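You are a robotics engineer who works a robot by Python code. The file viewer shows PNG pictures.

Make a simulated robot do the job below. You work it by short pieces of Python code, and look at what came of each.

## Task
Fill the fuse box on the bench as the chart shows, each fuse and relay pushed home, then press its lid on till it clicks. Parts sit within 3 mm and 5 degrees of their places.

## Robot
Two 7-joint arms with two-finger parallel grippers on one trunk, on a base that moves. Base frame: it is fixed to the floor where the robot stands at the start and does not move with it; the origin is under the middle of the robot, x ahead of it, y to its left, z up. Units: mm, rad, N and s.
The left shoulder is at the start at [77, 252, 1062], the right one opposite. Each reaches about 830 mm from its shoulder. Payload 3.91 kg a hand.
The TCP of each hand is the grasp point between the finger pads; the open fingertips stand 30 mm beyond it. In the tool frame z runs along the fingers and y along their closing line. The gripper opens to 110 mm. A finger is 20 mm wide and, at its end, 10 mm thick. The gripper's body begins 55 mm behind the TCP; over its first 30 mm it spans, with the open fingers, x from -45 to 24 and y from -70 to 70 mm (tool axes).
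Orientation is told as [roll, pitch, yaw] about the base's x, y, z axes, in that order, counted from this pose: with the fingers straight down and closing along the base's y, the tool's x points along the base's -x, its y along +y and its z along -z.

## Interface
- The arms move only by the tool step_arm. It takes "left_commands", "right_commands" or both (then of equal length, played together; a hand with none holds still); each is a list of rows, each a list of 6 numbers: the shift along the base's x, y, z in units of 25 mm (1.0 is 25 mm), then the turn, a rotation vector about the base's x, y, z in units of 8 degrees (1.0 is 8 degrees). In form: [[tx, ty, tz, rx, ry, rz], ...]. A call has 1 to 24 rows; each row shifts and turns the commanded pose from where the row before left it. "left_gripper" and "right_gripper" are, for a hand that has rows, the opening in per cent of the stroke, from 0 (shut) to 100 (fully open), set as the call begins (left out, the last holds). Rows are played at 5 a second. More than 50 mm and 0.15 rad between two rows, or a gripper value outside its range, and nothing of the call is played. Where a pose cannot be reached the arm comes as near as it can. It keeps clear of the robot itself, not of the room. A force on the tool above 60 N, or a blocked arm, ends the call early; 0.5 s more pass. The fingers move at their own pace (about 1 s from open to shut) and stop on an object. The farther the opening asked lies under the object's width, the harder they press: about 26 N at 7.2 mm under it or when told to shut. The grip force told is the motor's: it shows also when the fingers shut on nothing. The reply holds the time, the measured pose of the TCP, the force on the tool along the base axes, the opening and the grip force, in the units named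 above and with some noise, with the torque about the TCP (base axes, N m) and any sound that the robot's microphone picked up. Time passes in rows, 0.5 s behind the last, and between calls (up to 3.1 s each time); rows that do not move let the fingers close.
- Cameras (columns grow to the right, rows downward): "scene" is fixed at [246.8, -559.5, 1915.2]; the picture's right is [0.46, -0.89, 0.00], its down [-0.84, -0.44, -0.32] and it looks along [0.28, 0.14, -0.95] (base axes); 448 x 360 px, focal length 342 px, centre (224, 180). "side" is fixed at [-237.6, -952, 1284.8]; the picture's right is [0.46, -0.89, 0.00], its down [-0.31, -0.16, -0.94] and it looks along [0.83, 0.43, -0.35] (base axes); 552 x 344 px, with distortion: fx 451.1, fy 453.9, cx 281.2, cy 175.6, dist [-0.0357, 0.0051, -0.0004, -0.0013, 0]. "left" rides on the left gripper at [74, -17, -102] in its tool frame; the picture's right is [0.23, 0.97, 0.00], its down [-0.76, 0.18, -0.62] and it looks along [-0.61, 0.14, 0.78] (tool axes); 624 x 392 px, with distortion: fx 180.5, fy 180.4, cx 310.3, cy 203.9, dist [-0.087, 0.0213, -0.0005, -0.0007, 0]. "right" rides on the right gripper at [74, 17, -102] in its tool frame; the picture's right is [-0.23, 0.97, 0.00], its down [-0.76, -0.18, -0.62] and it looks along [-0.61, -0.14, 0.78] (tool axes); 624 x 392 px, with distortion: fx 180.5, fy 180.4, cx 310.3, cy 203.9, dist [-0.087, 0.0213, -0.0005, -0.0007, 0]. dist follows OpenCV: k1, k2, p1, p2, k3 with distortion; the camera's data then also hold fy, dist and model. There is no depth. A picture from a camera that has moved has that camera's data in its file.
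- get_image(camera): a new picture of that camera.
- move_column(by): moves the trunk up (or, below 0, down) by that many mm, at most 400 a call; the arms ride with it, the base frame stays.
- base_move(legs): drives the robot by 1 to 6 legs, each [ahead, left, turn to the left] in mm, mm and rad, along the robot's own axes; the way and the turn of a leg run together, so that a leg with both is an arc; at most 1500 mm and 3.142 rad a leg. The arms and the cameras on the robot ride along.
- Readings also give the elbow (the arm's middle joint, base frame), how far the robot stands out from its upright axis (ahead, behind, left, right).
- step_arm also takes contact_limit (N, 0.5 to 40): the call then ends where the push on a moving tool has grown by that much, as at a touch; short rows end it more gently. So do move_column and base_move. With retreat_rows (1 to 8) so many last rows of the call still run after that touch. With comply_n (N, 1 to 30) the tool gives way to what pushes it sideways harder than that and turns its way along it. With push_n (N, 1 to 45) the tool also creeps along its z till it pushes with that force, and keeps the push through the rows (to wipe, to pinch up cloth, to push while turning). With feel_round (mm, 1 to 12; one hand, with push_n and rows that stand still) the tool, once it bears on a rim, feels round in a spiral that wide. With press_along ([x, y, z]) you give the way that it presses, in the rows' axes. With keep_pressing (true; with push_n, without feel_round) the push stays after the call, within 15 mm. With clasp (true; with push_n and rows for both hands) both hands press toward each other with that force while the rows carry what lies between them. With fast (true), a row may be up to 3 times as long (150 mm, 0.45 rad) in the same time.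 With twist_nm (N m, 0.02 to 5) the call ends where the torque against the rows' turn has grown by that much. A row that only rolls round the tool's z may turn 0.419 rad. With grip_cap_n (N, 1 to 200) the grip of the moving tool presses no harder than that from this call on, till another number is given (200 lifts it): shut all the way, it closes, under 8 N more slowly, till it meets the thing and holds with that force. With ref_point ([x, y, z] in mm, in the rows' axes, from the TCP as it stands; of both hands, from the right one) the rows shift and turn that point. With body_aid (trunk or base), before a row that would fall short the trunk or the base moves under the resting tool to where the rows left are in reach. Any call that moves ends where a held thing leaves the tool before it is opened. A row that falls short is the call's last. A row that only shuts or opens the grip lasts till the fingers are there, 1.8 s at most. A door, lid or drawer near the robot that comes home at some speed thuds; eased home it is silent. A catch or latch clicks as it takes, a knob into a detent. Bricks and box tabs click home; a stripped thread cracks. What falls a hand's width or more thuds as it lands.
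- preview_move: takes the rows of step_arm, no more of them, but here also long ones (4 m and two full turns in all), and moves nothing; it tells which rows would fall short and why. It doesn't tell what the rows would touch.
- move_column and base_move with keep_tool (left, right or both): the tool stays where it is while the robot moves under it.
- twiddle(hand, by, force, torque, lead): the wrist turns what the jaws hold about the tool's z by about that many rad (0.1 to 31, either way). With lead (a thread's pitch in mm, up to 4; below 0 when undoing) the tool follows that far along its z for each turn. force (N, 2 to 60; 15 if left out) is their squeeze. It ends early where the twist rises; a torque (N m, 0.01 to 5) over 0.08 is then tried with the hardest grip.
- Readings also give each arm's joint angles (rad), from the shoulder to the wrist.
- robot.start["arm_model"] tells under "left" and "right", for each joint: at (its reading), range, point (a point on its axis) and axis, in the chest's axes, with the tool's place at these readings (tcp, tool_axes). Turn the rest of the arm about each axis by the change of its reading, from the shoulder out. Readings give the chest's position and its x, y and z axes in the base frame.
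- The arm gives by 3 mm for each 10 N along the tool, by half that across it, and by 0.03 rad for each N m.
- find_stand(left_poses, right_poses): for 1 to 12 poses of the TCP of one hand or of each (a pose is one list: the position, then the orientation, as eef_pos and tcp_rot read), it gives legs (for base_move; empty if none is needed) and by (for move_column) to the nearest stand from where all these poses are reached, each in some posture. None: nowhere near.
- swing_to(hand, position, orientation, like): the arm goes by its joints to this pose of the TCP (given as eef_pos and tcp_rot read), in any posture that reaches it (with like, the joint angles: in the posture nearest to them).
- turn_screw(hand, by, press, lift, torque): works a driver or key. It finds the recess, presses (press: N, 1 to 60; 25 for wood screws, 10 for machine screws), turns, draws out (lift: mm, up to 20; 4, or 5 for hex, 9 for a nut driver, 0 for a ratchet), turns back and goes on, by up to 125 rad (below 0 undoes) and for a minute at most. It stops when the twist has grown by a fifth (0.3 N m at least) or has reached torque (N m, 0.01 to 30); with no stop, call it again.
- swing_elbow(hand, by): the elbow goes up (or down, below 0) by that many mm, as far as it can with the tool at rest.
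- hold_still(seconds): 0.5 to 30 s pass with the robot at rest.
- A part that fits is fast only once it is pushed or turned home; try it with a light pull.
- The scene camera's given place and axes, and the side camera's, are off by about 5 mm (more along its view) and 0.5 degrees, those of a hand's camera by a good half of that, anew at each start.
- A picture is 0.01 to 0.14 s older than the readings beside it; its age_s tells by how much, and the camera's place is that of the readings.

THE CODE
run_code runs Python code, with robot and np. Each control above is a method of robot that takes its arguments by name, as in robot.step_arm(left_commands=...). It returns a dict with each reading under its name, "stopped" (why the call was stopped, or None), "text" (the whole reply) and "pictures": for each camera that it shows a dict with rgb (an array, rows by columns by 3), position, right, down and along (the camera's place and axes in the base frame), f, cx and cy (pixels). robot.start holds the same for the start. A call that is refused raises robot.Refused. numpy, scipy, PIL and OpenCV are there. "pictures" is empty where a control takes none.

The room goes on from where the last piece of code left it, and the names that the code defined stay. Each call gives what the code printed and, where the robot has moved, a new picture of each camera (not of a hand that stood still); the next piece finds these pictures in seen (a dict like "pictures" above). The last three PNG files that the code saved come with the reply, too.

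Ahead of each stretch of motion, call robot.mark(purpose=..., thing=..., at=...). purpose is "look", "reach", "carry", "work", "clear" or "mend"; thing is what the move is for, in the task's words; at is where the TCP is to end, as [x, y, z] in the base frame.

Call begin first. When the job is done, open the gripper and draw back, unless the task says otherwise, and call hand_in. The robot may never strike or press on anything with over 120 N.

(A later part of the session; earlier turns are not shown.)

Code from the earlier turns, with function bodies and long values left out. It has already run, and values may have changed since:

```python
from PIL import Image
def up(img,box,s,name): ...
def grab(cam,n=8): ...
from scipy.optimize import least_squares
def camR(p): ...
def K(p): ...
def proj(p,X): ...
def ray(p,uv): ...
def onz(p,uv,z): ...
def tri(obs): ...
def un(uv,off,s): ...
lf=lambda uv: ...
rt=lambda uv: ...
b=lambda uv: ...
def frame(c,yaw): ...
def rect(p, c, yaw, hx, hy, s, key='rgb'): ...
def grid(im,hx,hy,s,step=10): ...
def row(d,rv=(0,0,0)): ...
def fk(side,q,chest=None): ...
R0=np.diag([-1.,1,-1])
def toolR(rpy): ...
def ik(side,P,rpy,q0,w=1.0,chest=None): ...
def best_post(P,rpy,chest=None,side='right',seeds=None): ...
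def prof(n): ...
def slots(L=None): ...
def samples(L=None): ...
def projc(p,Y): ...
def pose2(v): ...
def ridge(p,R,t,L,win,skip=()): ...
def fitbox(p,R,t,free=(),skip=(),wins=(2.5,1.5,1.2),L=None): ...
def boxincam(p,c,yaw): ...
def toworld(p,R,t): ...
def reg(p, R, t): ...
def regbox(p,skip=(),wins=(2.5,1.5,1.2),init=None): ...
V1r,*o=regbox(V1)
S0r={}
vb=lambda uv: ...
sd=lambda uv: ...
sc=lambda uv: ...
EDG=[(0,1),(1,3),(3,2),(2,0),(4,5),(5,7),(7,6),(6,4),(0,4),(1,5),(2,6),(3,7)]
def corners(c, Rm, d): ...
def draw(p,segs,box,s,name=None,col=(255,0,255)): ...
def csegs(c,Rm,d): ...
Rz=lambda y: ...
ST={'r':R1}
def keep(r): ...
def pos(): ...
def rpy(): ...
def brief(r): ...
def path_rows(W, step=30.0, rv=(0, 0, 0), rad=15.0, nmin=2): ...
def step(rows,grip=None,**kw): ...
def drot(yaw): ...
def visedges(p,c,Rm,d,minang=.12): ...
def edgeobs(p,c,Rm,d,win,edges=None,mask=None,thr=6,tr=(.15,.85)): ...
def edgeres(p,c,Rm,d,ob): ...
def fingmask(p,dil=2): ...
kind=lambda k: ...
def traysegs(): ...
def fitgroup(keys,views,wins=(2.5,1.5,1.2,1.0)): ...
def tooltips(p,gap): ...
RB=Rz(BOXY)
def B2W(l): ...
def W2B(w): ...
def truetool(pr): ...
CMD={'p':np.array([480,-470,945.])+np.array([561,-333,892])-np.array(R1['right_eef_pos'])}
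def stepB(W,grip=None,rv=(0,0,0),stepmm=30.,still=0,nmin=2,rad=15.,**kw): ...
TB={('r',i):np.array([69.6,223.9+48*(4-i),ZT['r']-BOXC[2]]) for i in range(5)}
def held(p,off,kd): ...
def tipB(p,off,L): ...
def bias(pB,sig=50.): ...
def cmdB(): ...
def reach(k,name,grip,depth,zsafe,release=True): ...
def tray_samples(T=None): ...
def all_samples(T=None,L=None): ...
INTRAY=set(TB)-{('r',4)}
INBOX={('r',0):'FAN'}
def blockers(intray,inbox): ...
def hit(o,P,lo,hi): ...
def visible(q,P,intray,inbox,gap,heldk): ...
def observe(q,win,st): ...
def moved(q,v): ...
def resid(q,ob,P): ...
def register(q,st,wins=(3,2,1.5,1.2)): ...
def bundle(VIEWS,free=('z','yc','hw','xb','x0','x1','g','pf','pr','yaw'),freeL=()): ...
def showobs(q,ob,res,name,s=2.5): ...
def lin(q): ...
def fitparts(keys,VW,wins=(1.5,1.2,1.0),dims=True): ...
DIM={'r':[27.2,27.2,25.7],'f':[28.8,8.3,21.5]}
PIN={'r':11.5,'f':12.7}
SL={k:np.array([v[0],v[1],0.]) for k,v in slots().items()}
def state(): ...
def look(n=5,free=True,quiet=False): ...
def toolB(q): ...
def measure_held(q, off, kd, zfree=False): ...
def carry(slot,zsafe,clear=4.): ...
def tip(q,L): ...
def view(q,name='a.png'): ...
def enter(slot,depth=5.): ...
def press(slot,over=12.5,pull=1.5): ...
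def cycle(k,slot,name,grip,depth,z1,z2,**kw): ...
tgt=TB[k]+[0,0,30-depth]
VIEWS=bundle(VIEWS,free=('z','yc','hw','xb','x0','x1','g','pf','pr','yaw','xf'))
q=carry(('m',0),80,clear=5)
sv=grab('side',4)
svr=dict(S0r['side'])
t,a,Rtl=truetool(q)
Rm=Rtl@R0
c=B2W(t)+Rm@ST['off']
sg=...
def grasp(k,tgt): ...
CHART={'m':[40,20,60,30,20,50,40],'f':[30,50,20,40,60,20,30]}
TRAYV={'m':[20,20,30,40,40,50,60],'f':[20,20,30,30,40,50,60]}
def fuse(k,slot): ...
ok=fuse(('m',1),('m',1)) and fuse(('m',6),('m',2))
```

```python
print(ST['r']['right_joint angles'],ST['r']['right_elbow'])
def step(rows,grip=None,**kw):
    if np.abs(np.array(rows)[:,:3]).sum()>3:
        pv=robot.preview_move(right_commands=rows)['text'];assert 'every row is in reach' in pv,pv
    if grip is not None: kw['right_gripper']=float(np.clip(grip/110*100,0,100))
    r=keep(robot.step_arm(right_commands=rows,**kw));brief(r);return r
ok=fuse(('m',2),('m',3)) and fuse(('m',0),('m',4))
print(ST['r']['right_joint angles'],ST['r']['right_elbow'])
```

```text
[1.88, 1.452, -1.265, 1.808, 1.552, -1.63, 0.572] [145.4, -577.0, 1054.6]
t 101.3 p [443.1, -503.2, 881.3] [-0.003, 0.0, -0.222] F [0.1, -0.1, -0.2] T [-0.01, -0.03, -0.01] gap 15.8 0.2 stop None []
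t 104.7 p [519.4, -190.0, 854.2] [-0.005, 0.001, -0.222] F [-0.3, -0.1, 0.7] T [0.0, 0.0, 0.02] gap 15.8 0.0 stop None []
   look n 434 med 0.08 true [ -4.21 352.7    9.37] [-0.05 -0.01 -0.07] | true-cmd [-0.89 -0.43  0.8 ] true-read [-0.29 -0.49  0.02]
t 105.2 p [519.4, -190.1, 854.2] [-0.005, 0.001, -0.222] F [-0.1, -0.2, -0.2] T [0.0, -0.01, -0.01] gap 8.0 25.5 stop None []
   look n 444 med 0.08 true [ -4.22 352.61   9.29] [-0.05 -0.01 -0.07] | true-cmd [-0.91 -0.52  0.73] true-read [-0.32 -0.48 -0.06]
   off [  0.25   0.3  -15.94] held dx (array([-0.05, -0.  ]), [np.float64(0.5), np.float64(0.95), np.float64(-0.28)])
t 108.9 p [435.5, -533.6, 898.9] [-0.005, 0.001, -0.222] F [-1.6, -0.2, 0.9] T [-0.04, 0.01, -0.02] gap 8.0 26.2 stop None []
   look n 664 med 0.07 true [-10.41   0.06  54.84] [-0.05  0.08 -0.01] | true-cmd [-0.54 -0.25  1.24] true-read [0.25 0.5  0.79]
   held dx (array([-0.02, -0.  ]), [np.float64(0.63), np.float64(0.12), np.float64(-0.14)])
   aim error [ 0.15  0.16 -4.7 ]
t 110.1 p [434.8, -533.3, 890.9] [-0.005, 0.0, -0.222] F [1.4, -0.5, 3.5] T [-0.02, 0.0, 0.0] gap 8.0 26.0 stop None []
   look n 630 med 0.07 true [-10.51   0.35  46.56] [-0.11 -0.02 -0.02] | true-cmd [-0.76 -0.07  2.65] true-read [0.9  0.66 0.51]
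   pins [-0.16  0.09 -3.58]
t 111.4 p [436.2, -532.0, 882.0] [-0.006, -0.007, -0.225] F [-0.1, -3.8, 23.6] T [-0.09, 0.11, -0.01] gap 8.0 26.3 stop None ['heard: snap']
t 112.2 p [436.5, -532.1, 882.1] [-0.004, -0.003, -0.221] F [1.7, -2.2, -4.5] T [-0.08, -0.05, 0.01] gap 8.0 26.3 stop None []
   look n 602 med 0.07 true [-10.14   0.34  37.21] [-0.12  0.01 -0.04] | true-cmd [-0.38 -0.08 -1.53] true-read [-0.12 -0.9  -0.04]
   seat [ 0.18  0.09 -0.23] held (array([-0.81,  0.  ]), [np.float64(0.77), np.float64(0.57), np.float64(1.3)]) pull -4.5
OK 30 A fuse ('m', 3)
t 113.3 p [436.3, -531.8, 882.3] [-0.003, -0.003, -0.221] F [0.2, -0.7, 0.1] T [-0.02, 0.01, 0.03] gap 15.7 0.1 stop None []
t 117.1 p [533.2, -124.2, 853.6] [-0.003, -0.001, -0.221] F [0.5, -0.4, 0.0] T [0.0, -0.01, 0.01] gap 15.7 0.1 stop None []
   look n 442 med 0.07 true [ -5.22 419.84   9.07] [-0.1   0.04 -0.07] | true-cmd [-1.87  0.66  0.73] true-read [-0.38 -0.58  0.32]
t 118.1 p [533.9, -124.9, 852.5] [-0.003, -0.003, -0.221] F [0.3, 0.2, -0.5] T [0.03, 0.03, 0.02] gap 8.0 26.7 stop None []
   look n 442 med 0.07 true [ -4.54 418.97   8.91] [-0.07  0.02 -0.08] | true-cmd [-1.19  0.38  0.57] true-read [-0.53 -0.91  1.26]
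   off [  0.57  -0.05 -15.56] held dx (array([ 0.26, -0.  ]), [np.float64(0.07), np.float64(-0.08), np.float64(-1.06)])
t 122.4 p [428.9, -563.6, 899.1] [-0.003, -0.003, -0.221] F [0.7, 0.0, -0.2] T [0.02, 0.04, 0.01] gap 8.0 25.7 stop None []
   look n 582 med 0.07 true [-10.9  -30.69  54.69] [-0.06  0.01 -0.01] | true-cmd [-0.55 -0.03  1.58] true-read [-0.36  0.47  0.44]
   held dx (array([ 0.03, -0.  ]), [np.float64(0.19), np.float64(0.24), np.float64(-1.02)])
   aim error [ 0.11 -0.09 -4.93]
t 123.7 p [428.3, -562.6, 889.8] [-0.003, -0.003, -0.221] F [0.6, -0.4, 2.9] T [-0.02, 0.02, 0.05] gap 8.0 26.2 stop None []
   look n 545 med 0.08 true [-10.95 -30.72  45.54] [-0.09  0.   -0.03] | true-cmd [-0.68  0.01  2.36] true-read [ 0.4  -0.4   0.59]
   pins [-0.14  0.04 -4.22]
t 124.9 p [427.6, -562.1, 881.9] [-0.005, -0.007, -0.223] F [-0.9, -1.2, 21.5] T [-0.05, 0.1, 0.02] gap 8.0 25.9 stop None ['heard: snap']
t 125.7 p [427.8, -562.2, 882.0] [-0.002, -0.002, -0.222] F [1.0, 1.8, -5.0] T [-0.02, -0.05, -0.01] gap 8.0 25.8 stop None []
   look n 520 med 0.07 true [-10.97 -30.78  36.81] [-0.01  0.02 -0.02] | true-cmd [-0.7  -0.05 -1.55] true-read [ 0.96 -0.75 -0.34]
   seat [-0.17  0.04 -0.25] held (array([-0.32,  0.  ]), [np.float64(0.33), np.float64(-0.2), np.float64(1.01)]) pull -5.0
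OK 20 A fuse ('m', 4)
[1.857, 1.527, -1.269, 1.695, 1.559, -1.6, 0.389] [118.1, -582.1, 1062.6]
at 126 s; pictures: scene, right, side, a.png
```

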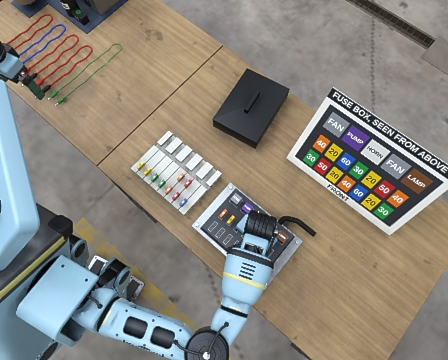

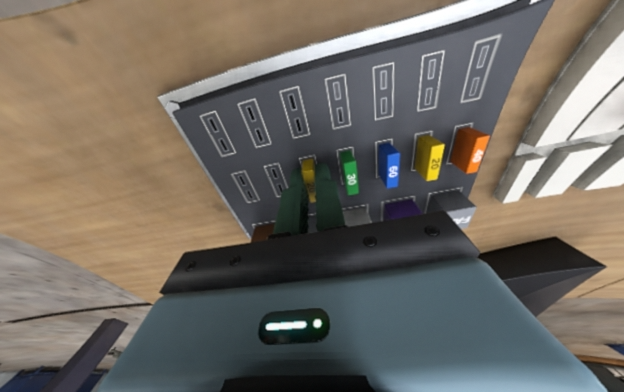

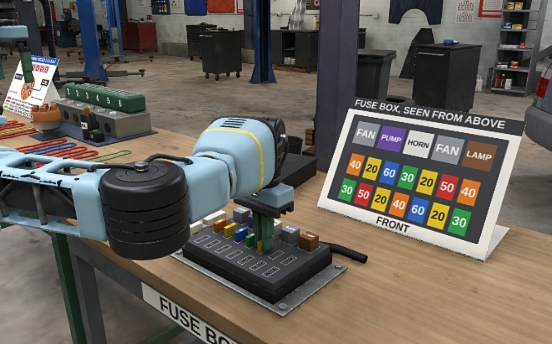

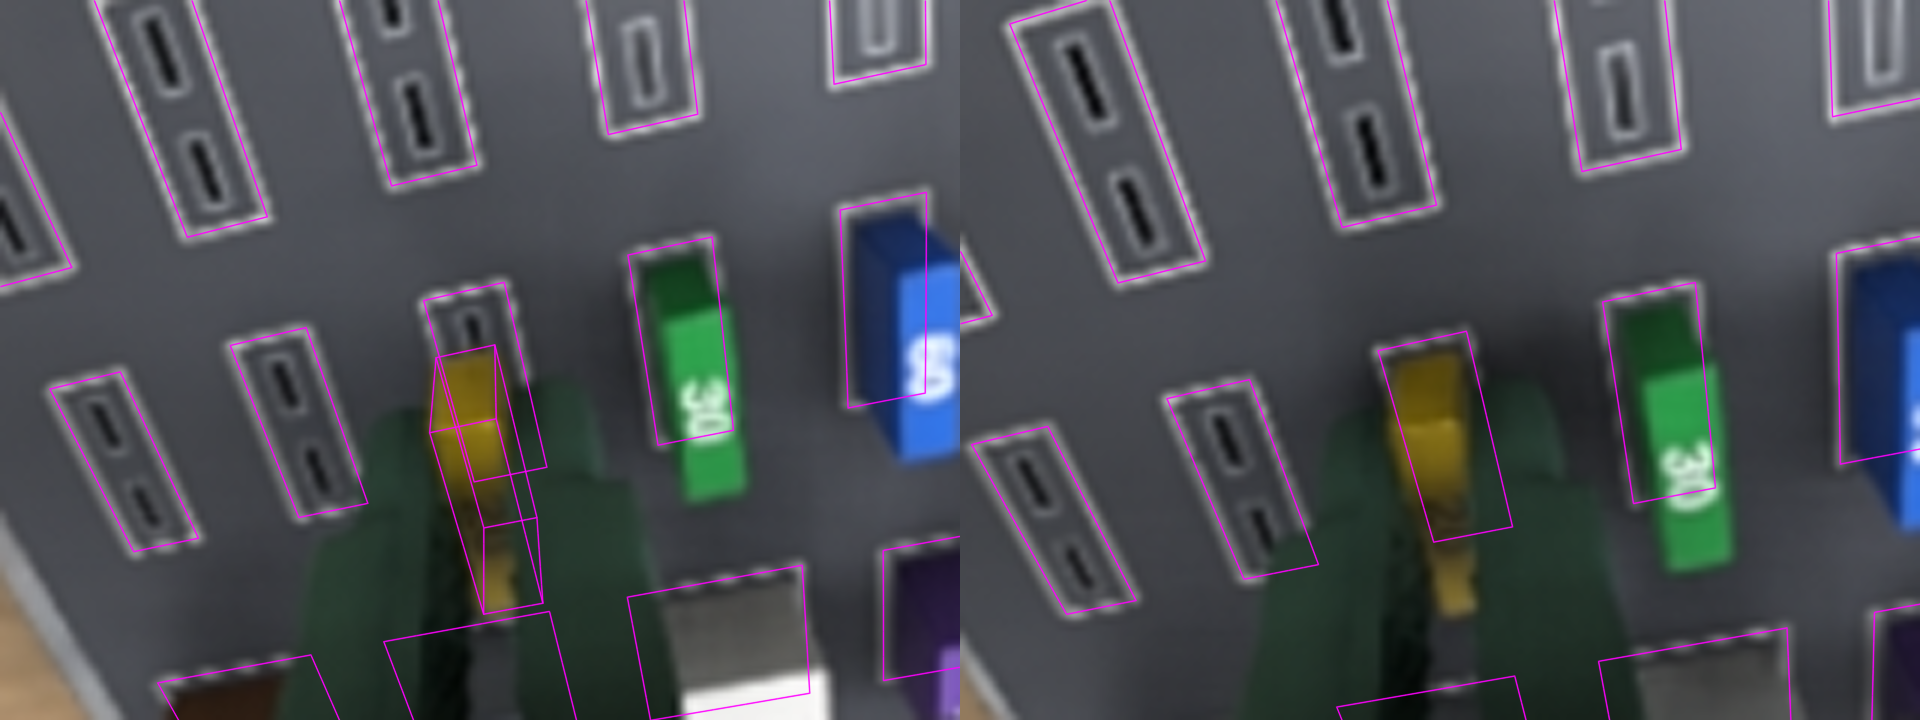

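```python
ok=fuse(('m',5),('m',5)) and fuse(('m',4),('m',6))
print(ST['r']['right_joint angles'],ST['r']['right_elbow'])
```

```text
t 126.7 p [427.8, -562.3, 882.2] [-0.002, -0.002, -0.222] F [0.0, -0.2, 0.4] T [0.02, 0.0, 0.01] gap 15.7 0.1 stop None []
t 129.9 p [498.5, -286.2, 853.1] [-0.002, -0.002, -0.222] F [0.4, 0.2, 0.2] T [0.0, 0.04, -0.01] gap 15.7 0.1 stop None []
   look n 553 med 0.07 true [ -3.84 254.69   9.21] [-0.04 -0.06 -0.06] | true-cmd [-0.62  0.41  0.66] true-read [-0.56 -0.06  0.96]
t 130.9 p [498.5, -286.2, 853.1] [-0.002, -0.002, -0.222] F [0.6, -0.4, 0.4] T [0.05, -0.03, 0.01] gap 7.8 25.9 stop None []
   look n 562 med 0.07 true [ -3.83 254.74   9.16] [-0.04 -0.06 -0.06] | true-cmd [-0.61  0.9   0.61] true-read [-0.55 -0.01  0.91]
   off [ -0.15  -0.83 -15.81] held dx (array([-0.58, -0.  ]), [np.float64(0.81), np.float64(1.12), np.float64(-0.21)])
t 134.4 p [424.2, -593.1, 897.7] [-0.002, -0.002, -0.222] F [0.0, 0.6, -0.2] T [-0.01, 0.01, -0.03] gap 7.8 26.0 stop None []
   look n 476 med 0.07 true [ -9.89 -61.26  53.98] [-0.04 -0.01 -0.  ] | true-cmd [-0.71  0.48  0.79] true-read [-1.21 -0.29  1.13]
   held dx (array([-0.4, -0. ]), [np.float64(0.55), np.float64(0.51), np.float64(-0.08)])
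   aim error [ 0.22 -0.53 -3.97]
t 135.6 p [424.0, -593.3, 889.5] [-0.001, -0.004, -0.222] F [0.4, -0.2, 2.4] T [0.0, -0.04, 0.02] gap 7.8 26.1 stop None []
   look n 436 med 0.08 true [ -9.44 -61.66  46.46] [-0.   -0.08 -0.02] | true-cmd [-0.43  0.49  2.24] true-read [-0.61 -0.45  1.81]
   pins [ 0.29  0.17 -3.55]
t 136.8 p [423.4, -593.1, 881.8] [-0.005, -0.008, -0.222] F [-0.8, -1.8, 20.3] T [0.0, 0.1, 0.01] gap 7.8 25.7 stop None ['heard: snap']
t 137.6 p [423.6, -593.3, 881.8] [-0.005, 0.0, -0.221] F [0.5, 0.3, -4.7] T [0.02, -0.05, -0.01] gap 7.8 26.4 stop None []
   look n 411 med 0.07 true [ -9.48 -61.72  37.11] [-0.01 -0.01  0.  ] | true-cmd [-0.47  0.42 -1.5 ] true-read [-0.26 -0.42  0.16]
   seat [ 0.19  0.1  -0.2 ] held (array([-0.26,  0.  ]), [np.float64(-0.04), np.float64(0.18), np.float64(1.23)]) pull -4.7
OK 50 A fuse ('m', 5)
t 138.6 p [423.6, -593.4, 882.0] [-0.003, 0.0, -0.221] F [0.7, -0.2, -0.4] T [0.02, -0.02, -0.01] gap 16.1 0.1 stop None []
t 142.1 p [504.9, -255.3, 853.5] [-0.003, 0.0, -0.221] F [0.0, 0.5, 0.1] T [0.01, 0.0, -0.01] gap 16.1 0.0 stop None []
   look n 528 med 0.07 true [ -3.83 286.39   8.7 ] [-0.02 -0.02 -0.06] | true-cmd [-0.61 -0.67  0.24] true-read [-0.03  0.09  0.05]
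t 142.7 p [505.0, -255.3, 853.5] [-0.003, 0.0, -0.221] F [0.3, 0.3, 0.2] T [0.0, -0.01, -0.01] gap 7.7 26.0 stop None []
   look n 547 med 0.08 true [ -3.8  286.45   8.73] [ 0.   -0.04 -0.06] | true-cmd [-0.58 -0.61  0.27] true-read [-0.11  0.13  0.08]
   off [ -0.18   0.45 -15.38] held dx (array([-0.43, -0.  ]), [np.float64(1.0), np.float64(0.45), np.float64(-0.21)])
t 146.7 p [416.6, -623.3, 896.7] [-0.003, 0.0, -0.221] F [-0.5, -0.9, 0.2] T [-0.04, -0.02, -0.03] gap 7.7 26.0 stop None []
   look n 392 med 0.07 true [ -9.03 -93.45  53.29] [ 0.   -0.04  0.01] | true-cmd [ 0.11 -0.41  0.42] true-read [ 0.46 -1.34  1.44]
   held dx (array([-0.14, -0.  ]), [np.float64(0.54), np.float64(0.17), np.float64(-0.42)])
   aim error [-0.72  0.61 -3.71]
t 147.9 p [416.6, -622.2, 890.8] [-0.003, -0.002, -0.221] F [1.2, 1.1, 0.4] T [0.03, -0.05, 0.01] gap 7.7 25.9 stop None []
   look n 359 med 0.08 true [ -9.57 -92.75  46.69] [ 0.04 -0.13  0.01] | true-cmd [ 0.1  -0.18  2.53] true-read [ 0.16 -1.72  0.74]
   pins [ 0.25  0.11 -2.89]
t 149.2 p [417.4, -623.9, 880.2] [-0.004, -0.007, -0.223] F [0.2, -0.6, 20.2] T [0.02, 0.15, 0.05] gap 7.7 26.0 stop None ['heard: snap']
t 150.1 p [417.6, -624.0, 880.2] [0.0, 0.001, -0.219] F [0.3, 1.7, -7.1] T [0.07, 0.0, -0.01] gap 7.7 25.9 stop None []
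   look n 316 med 0.07 true [ -9.73 -92.81  36.71] [0.06 0.07 0.02] | true-cmd [-0.06 -0.23 -1.47] true-read [-1.37 -0.24  1.36]
   seat [-0.07  0.06 -0.17] held (array([-0.58,  0.  ]), [np.float64(0.52), np.float64(0.44), np.float64(0.88)]) pull -7.1
OK 40 A fuse ('m', 6)
[1.766, 1.562, -1.175, 1.536, 1.566, -1.6, 0.195] [110.5, -585.9, 1062.6]
at 150 s; pictures: scene, right, side, a.png
```

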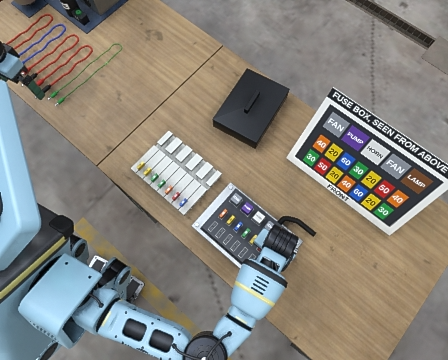

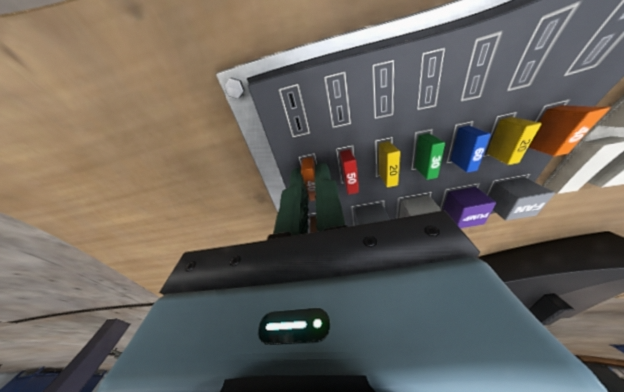

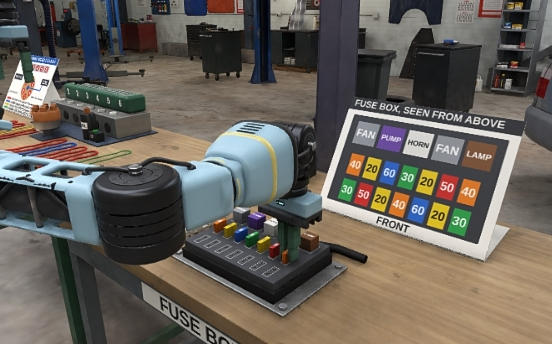

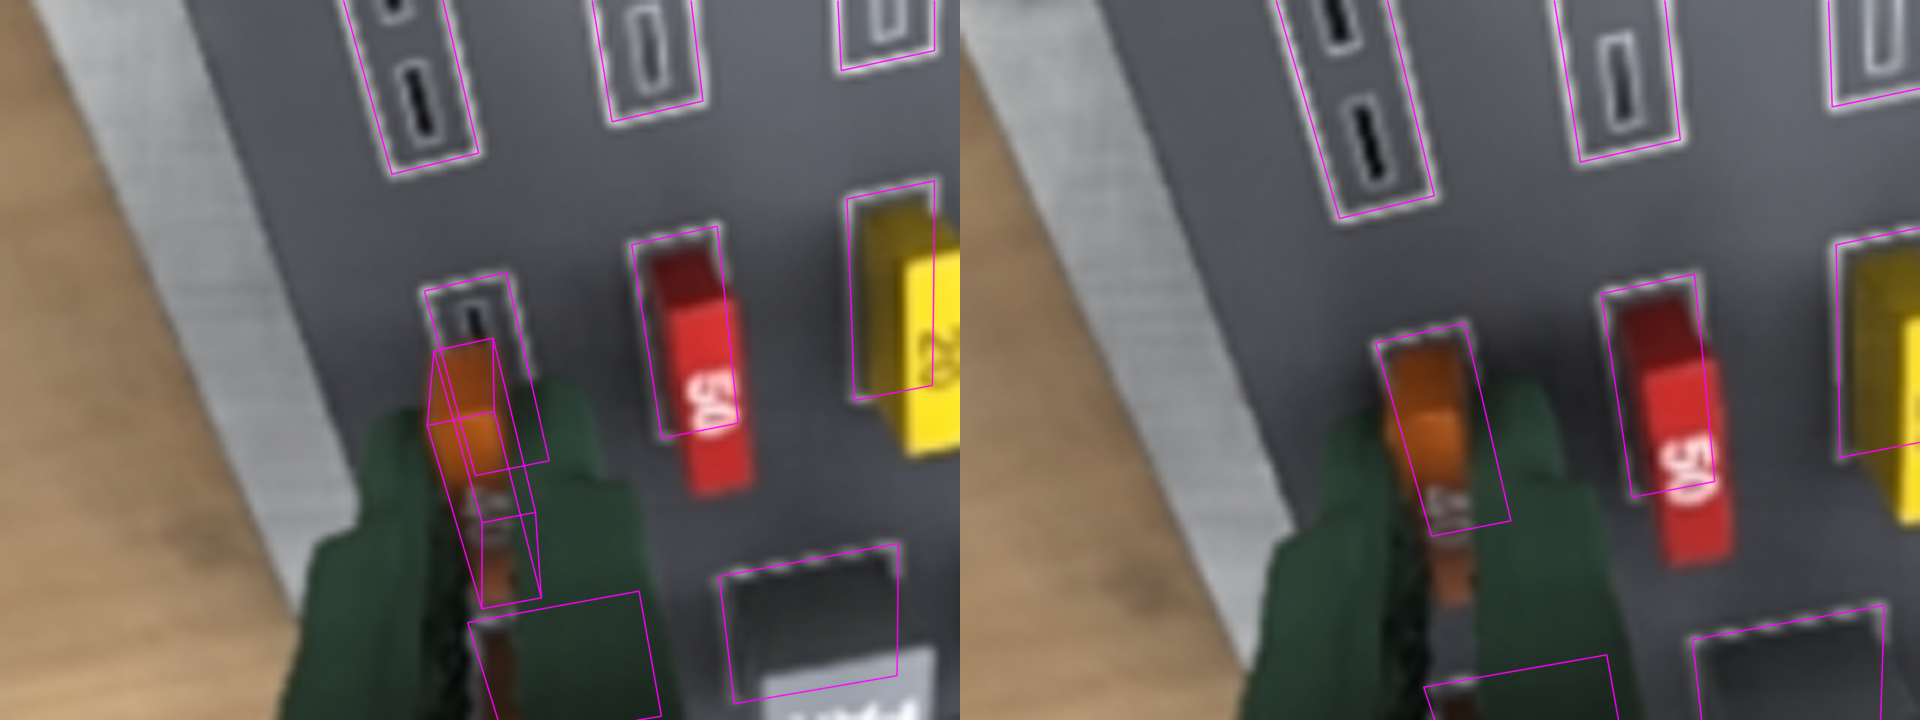

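```python
print(sorted(INTRAY),sorted(INBOX),ST['held'],ST['r']['clock'],cmdB())
p=grab('right',5);q,ob,res=register(p,(set(INTRAY),dict(INBOX),8,'f'));print(truetool(q)[:2],len(ob),np.median(np.abs(res)))
sv=grab('side',3);up(sv['rgb'],(80,80,552,330),3,'a.png')
```

```text
[('f', 0), ('f', 1), ('f', 2), ('f', 3), ('f', 4), ('f', 5), ('f', 6)] [('m', 0), ('m', 1), ('m', 2), ('m', 3), ('m', 4), ('m', 5), ('m', 6), ('r', 0), ('r', 1), ('r', 2), ('r', 3), ('r', 4)] None 150.1 [ -9.67 -92.58  38.18]
(array([ -9.74, -92.81,  36.73]), array([0.06, 0.06, 0.01])) 317 0.0656657408085968
at 150 s; pictures: a.png
```

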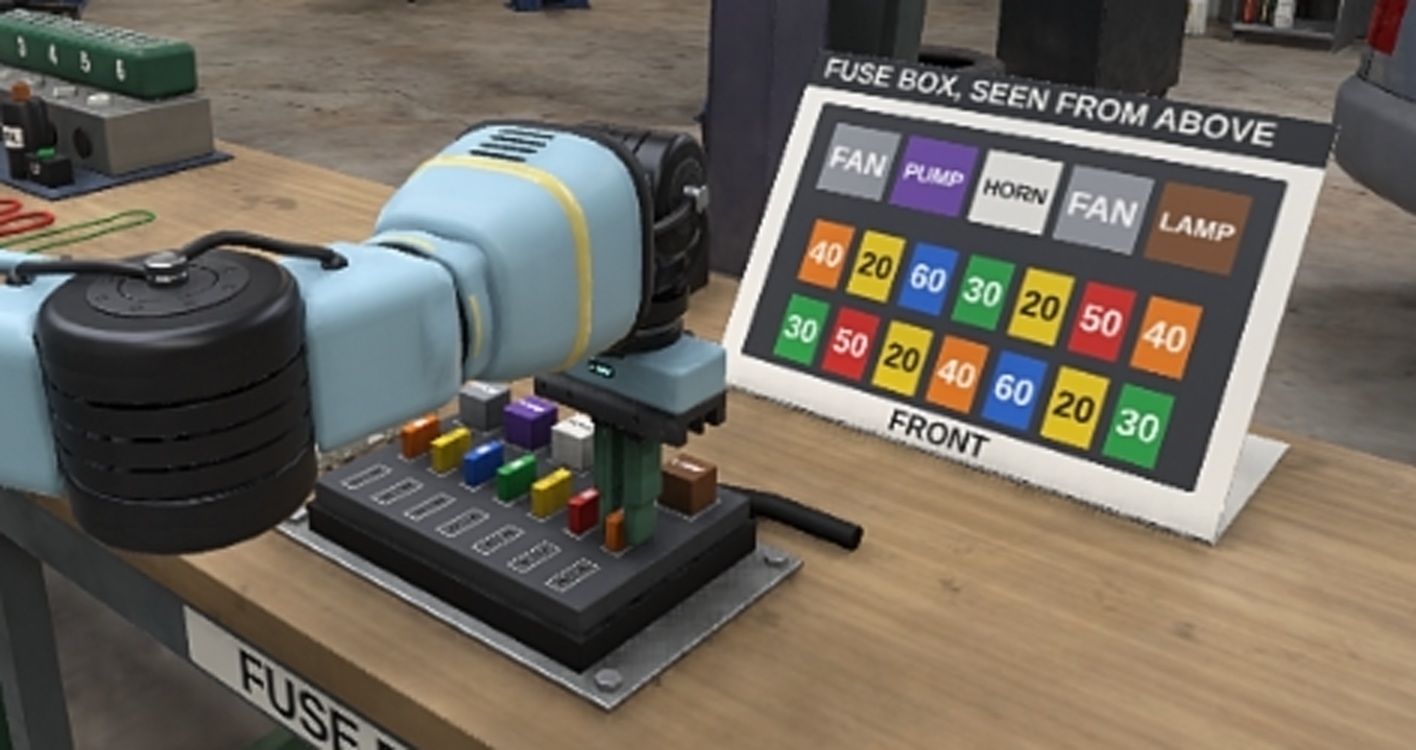

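```python
QM6=(q,(set(INTRAY),dict(INBOX),8,'f'))
VW=VIEWS+[QM6]
def fitrect(v0,VW,wins=(3,2,1.3),zfix=False,thr=4,noocc=False):
    # level rectangle: centre x, y, z, length x, length y
    v=np.array(v0,float)
    for win in wins:
        obs=[]
        for q,st in VW:
            p=lin(q);C=corners(np.r_[v[:3]],np.eye(3),(v[3],v[4],0))
            for e in EDG[:4]:
                a,b=C[e[0]],C[e[1]]
                for t0 in np.arange(.04,.93,.12):
                    Pm=a+(b-a)*np.array([[t0],[t0+.06],[t0+.12]])
                    if not visible(q,Pm,*st).all():continue
                    ob=edgeobs(p,B2W(v[:3]),RB,(v[3],v[4],0),win,edges=[e],thr=thr,tr=(t0,t0+.11))
                    if len(ob):obs.append((p,ob))
        f=lambda w:np.r_[np.concatenate([edgeres(p,B2W(w[:3]),RB,(w[3],w[4],0),ob) for p,ob in obs]),(w[2]-v0[2])*(100 if zfix else 0)]
        s=least_squares(f,v,loss='cauchy',f_scale=.25);v=s.x
    print(v,np.median(np.abs(s.fun)),len(s.fun));return v
vt=fitrect([-1.5,0,0,168,238],VW,zfix=True,thr=1.5)
vp=fitrect([-1.5,0,-42,198,308],VW)
rs=lambda v:csegs(B2W(v[:3]),RB,(v[3],v[4],0))[:4]
draw(V1r,rs(vt)+rs(vp),(100,0,400,230),5,'a.png');draw(q,rs(vt)+rs(vp),(200,0,624,230),3.6,'b.png');draw(S0r['side'],rs(vt)+rs(vp),(160,200,360,325),7,'c.png');
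```

```text
[ -1.16   1.11  -0.   169.54 239.56] 0.16450306223366085 1490
[  0.44  -0.03 -41.8  198.23 308.07] 0.12441303335628809 907
at 150 s; pictures: a.png, b.png, c.png
```

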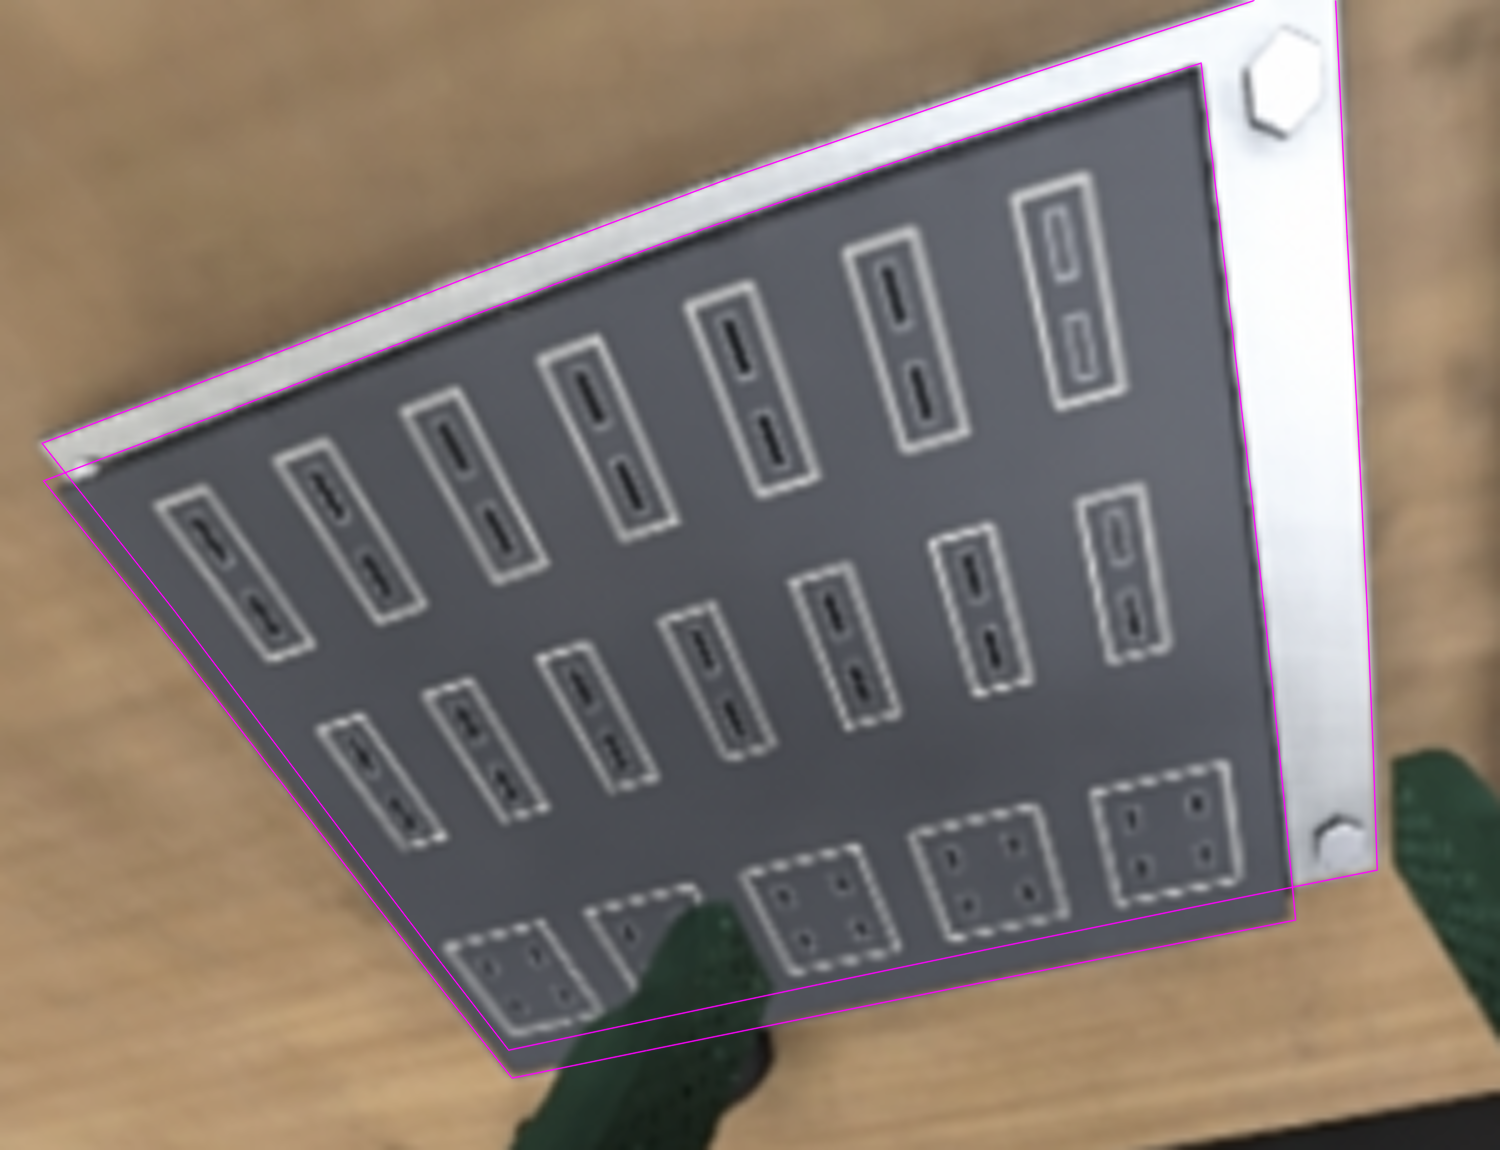

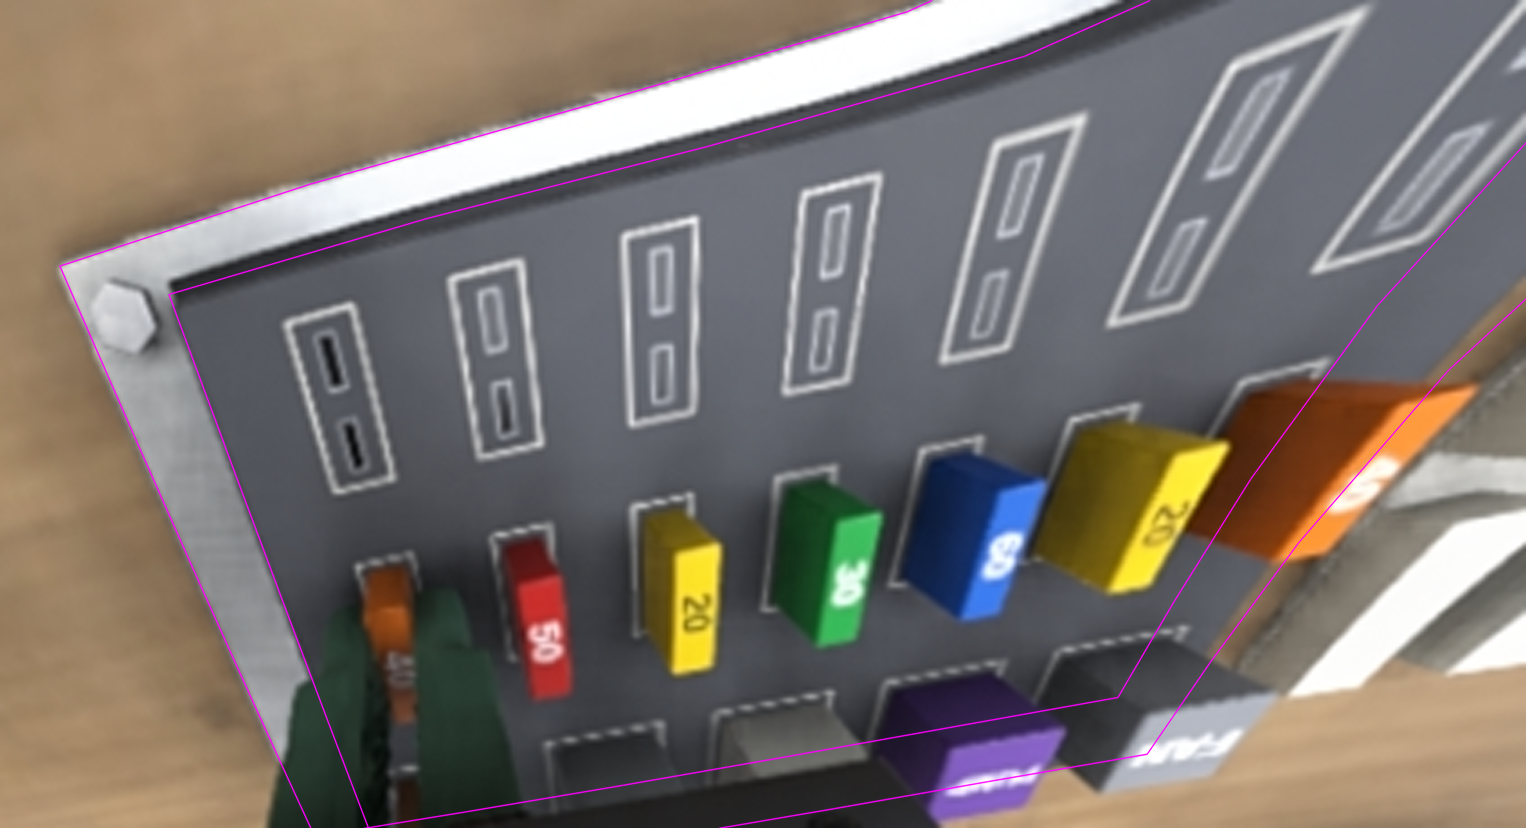

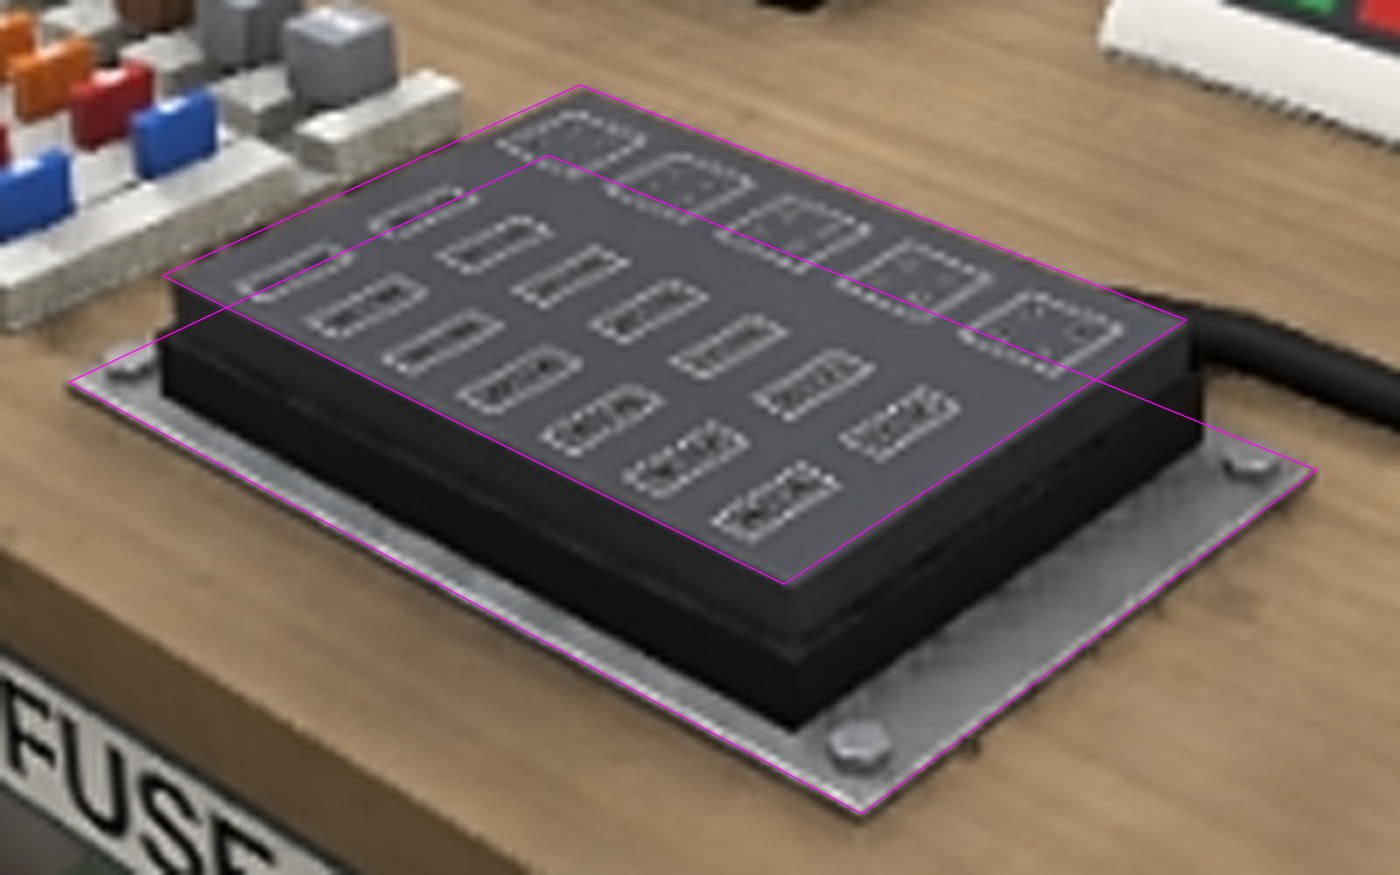

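```python
def plate_samples():
    cx,cy,z,lx,ly=vp;P=[];D=[]
    for s in(-1,1):
        for t in np.arange(-ly/2+4,ly/2-3,4.):P.append((cx+s*lx/2,cy+t,z));D.append((0,1,0))
        for t in np.arange(-lx/2+4,lx/2-3,4.):P.append((cx+t,cy+s*ly/2,z));D.append((1,0,0))
    return np.array(P),np.array(D,float),np.zeros(len(P),int)
PS=plate_samples()
def all_samples(T=None,L=None):
    P,N,ID=samples(L);P2,D2,K2=tray_samples(T)
    return np.vstack([P,P2,PS[0]]),np.vstack([np.cross(N,[0,0,1]),D2,PS[1]]),np.r_[np.ones(len(P),int),K2,PS[2]]
q,ob,res=register(p,QM6[1]);print(truetool(q)[:2],len(ob),np.median(np.abs(res)))
def fuse(k,slot):
    assert TRAYV[k[0]][k[1]]==CHART[slot[0]][slot[1]]
    return cycle(k,slot,'%d A fuse'%CHART[slot[0]][slot[1]],16,14.5,72,88,over=11.5,pull=1.0)
ok=fuse(('f',3),('f',6))
print(ST['r']['right_joint angles'],ST['r']['right_elbow']);showobs(ST['q'],ST['q']['ob'],ST['q']['res'],'b.png')
```

```text
(array([ -9.79, -92.85,  36.74]), array([ 0.06,  0.09, -0.  ])) 391 0.08970232135857442
t 151.1 p [417.6, -624.2, 880.5] [0.0, -0.001, -0.219] F [0.1, -0.8, -0.5] T [0.02, -0.01, 0.03] gap 15.7 0.0 stop None []
t 155.0 p [456.4, -210.8, 854.3] [0.0, 0.001, -0.219] F [-0.7, -1.0, 0.1] T [-0.02, -0.01, 0.02] gap 15.7 0.1 stop None []
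   look n 392 med 0.10 true [-61.97 319.58  10.17] [ 0.03 -0.04  0.01] | true-cmd [-0.73 -0.54  1.73] true-read [-1.12  0.46  0.72]
t 155.6 p [456.4, -210.9, 854.4] [0.0, -0.001, -0.219] F [0.4, 0.2, 0.1] T [-0.04, -0.01, 0.03] gap 8.4 25.6 stop None []
   look n 406 med 0.09 true [-61.96 319.47  10.23] [ 0.03 -0.09  0.01] | true-cmd [-0.72 -0.65  1.79] true-read [-1.14  0.45  0.68]
   off [ -0.06   0.42 -16.88] held dx (array([-0.2, -0. ]), [np.float64(0.5), np.float64(0.3), np.float64(-0.55)])
t 159.7 p [367.2, -612.8, 898.4] [0.0, -0.001, -0.219] F [0.0, -0.7, 0.9] T [0.02, -0.02, 0.0] gap 8.4 26.1 stop None []
   look n 507 med 0.08 true [-59.49 -93.7   55.73] [ 0.01  0.04 -0.01] | true-cmd [-0.05 -0.74  1.4 ] true-read [ 0.5  -1.04  2.18]
   held dx (array([-0.06, -0.  ]), [np.float64(0.23), np.float64(0.59), np.float64(-0.52)])
   aim error [-0.26  0.86 -4.65]
t 161.0 p [367.0, -612.5, 890.1] [0.0, -0.001, -0.219] F [-0.3, 0.6, 3.9] T [0.02, -0.05, -0.01] gap 8.4 25.7 stop None []
   look n 474 med 0.08 true [-59.94 -92.81  47.17] [ 0.01 -0.03 -0.02] | true-cmd [-0.3 -0.5  2.5] true-read [ 0.31 -0.4   1.92]
   pins [-0.12  0.03 -3.9 ]
t 162.3 p [367.4, -612.1, 882.3] [-0.005, -0.007, -0.223] F [-1.1, -0.6, 21.3] T [0.0, 0.14, 0.03] gap 8.4 25.8 stop None ['heard: snap']
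t 163.1 p [367.6, -612.3, 882.4] [-0.002, 0.0, -0.222] F [0.0, 0.3, -4.6] T [-0.04, -0.03, 0.0] gap 8.4 26.0 stop None []
   look n 435 med 0.08 true [-59.91 -92.85  38.42] [ 0.04  0.   -0.02] | true-cmd [-0.27 -0.54 -0.95] true-read [-0.2  -0.77  0.87]
   seat [-0.12  0.01  0.05] held (array([-0.7, -0. ]), [np.float64(0.5), np.float64(1.32), np.float64(1.19)]) pull -4.6
OK 30 A fuse ('f', 6)
[1.841, 1.721, -1.285, 1.726, 1.611, -1.559, 0.234] [60.8, -584.4, 1074.1]
at 163 s; pictures: scene, right, side, a.png, b.png
```

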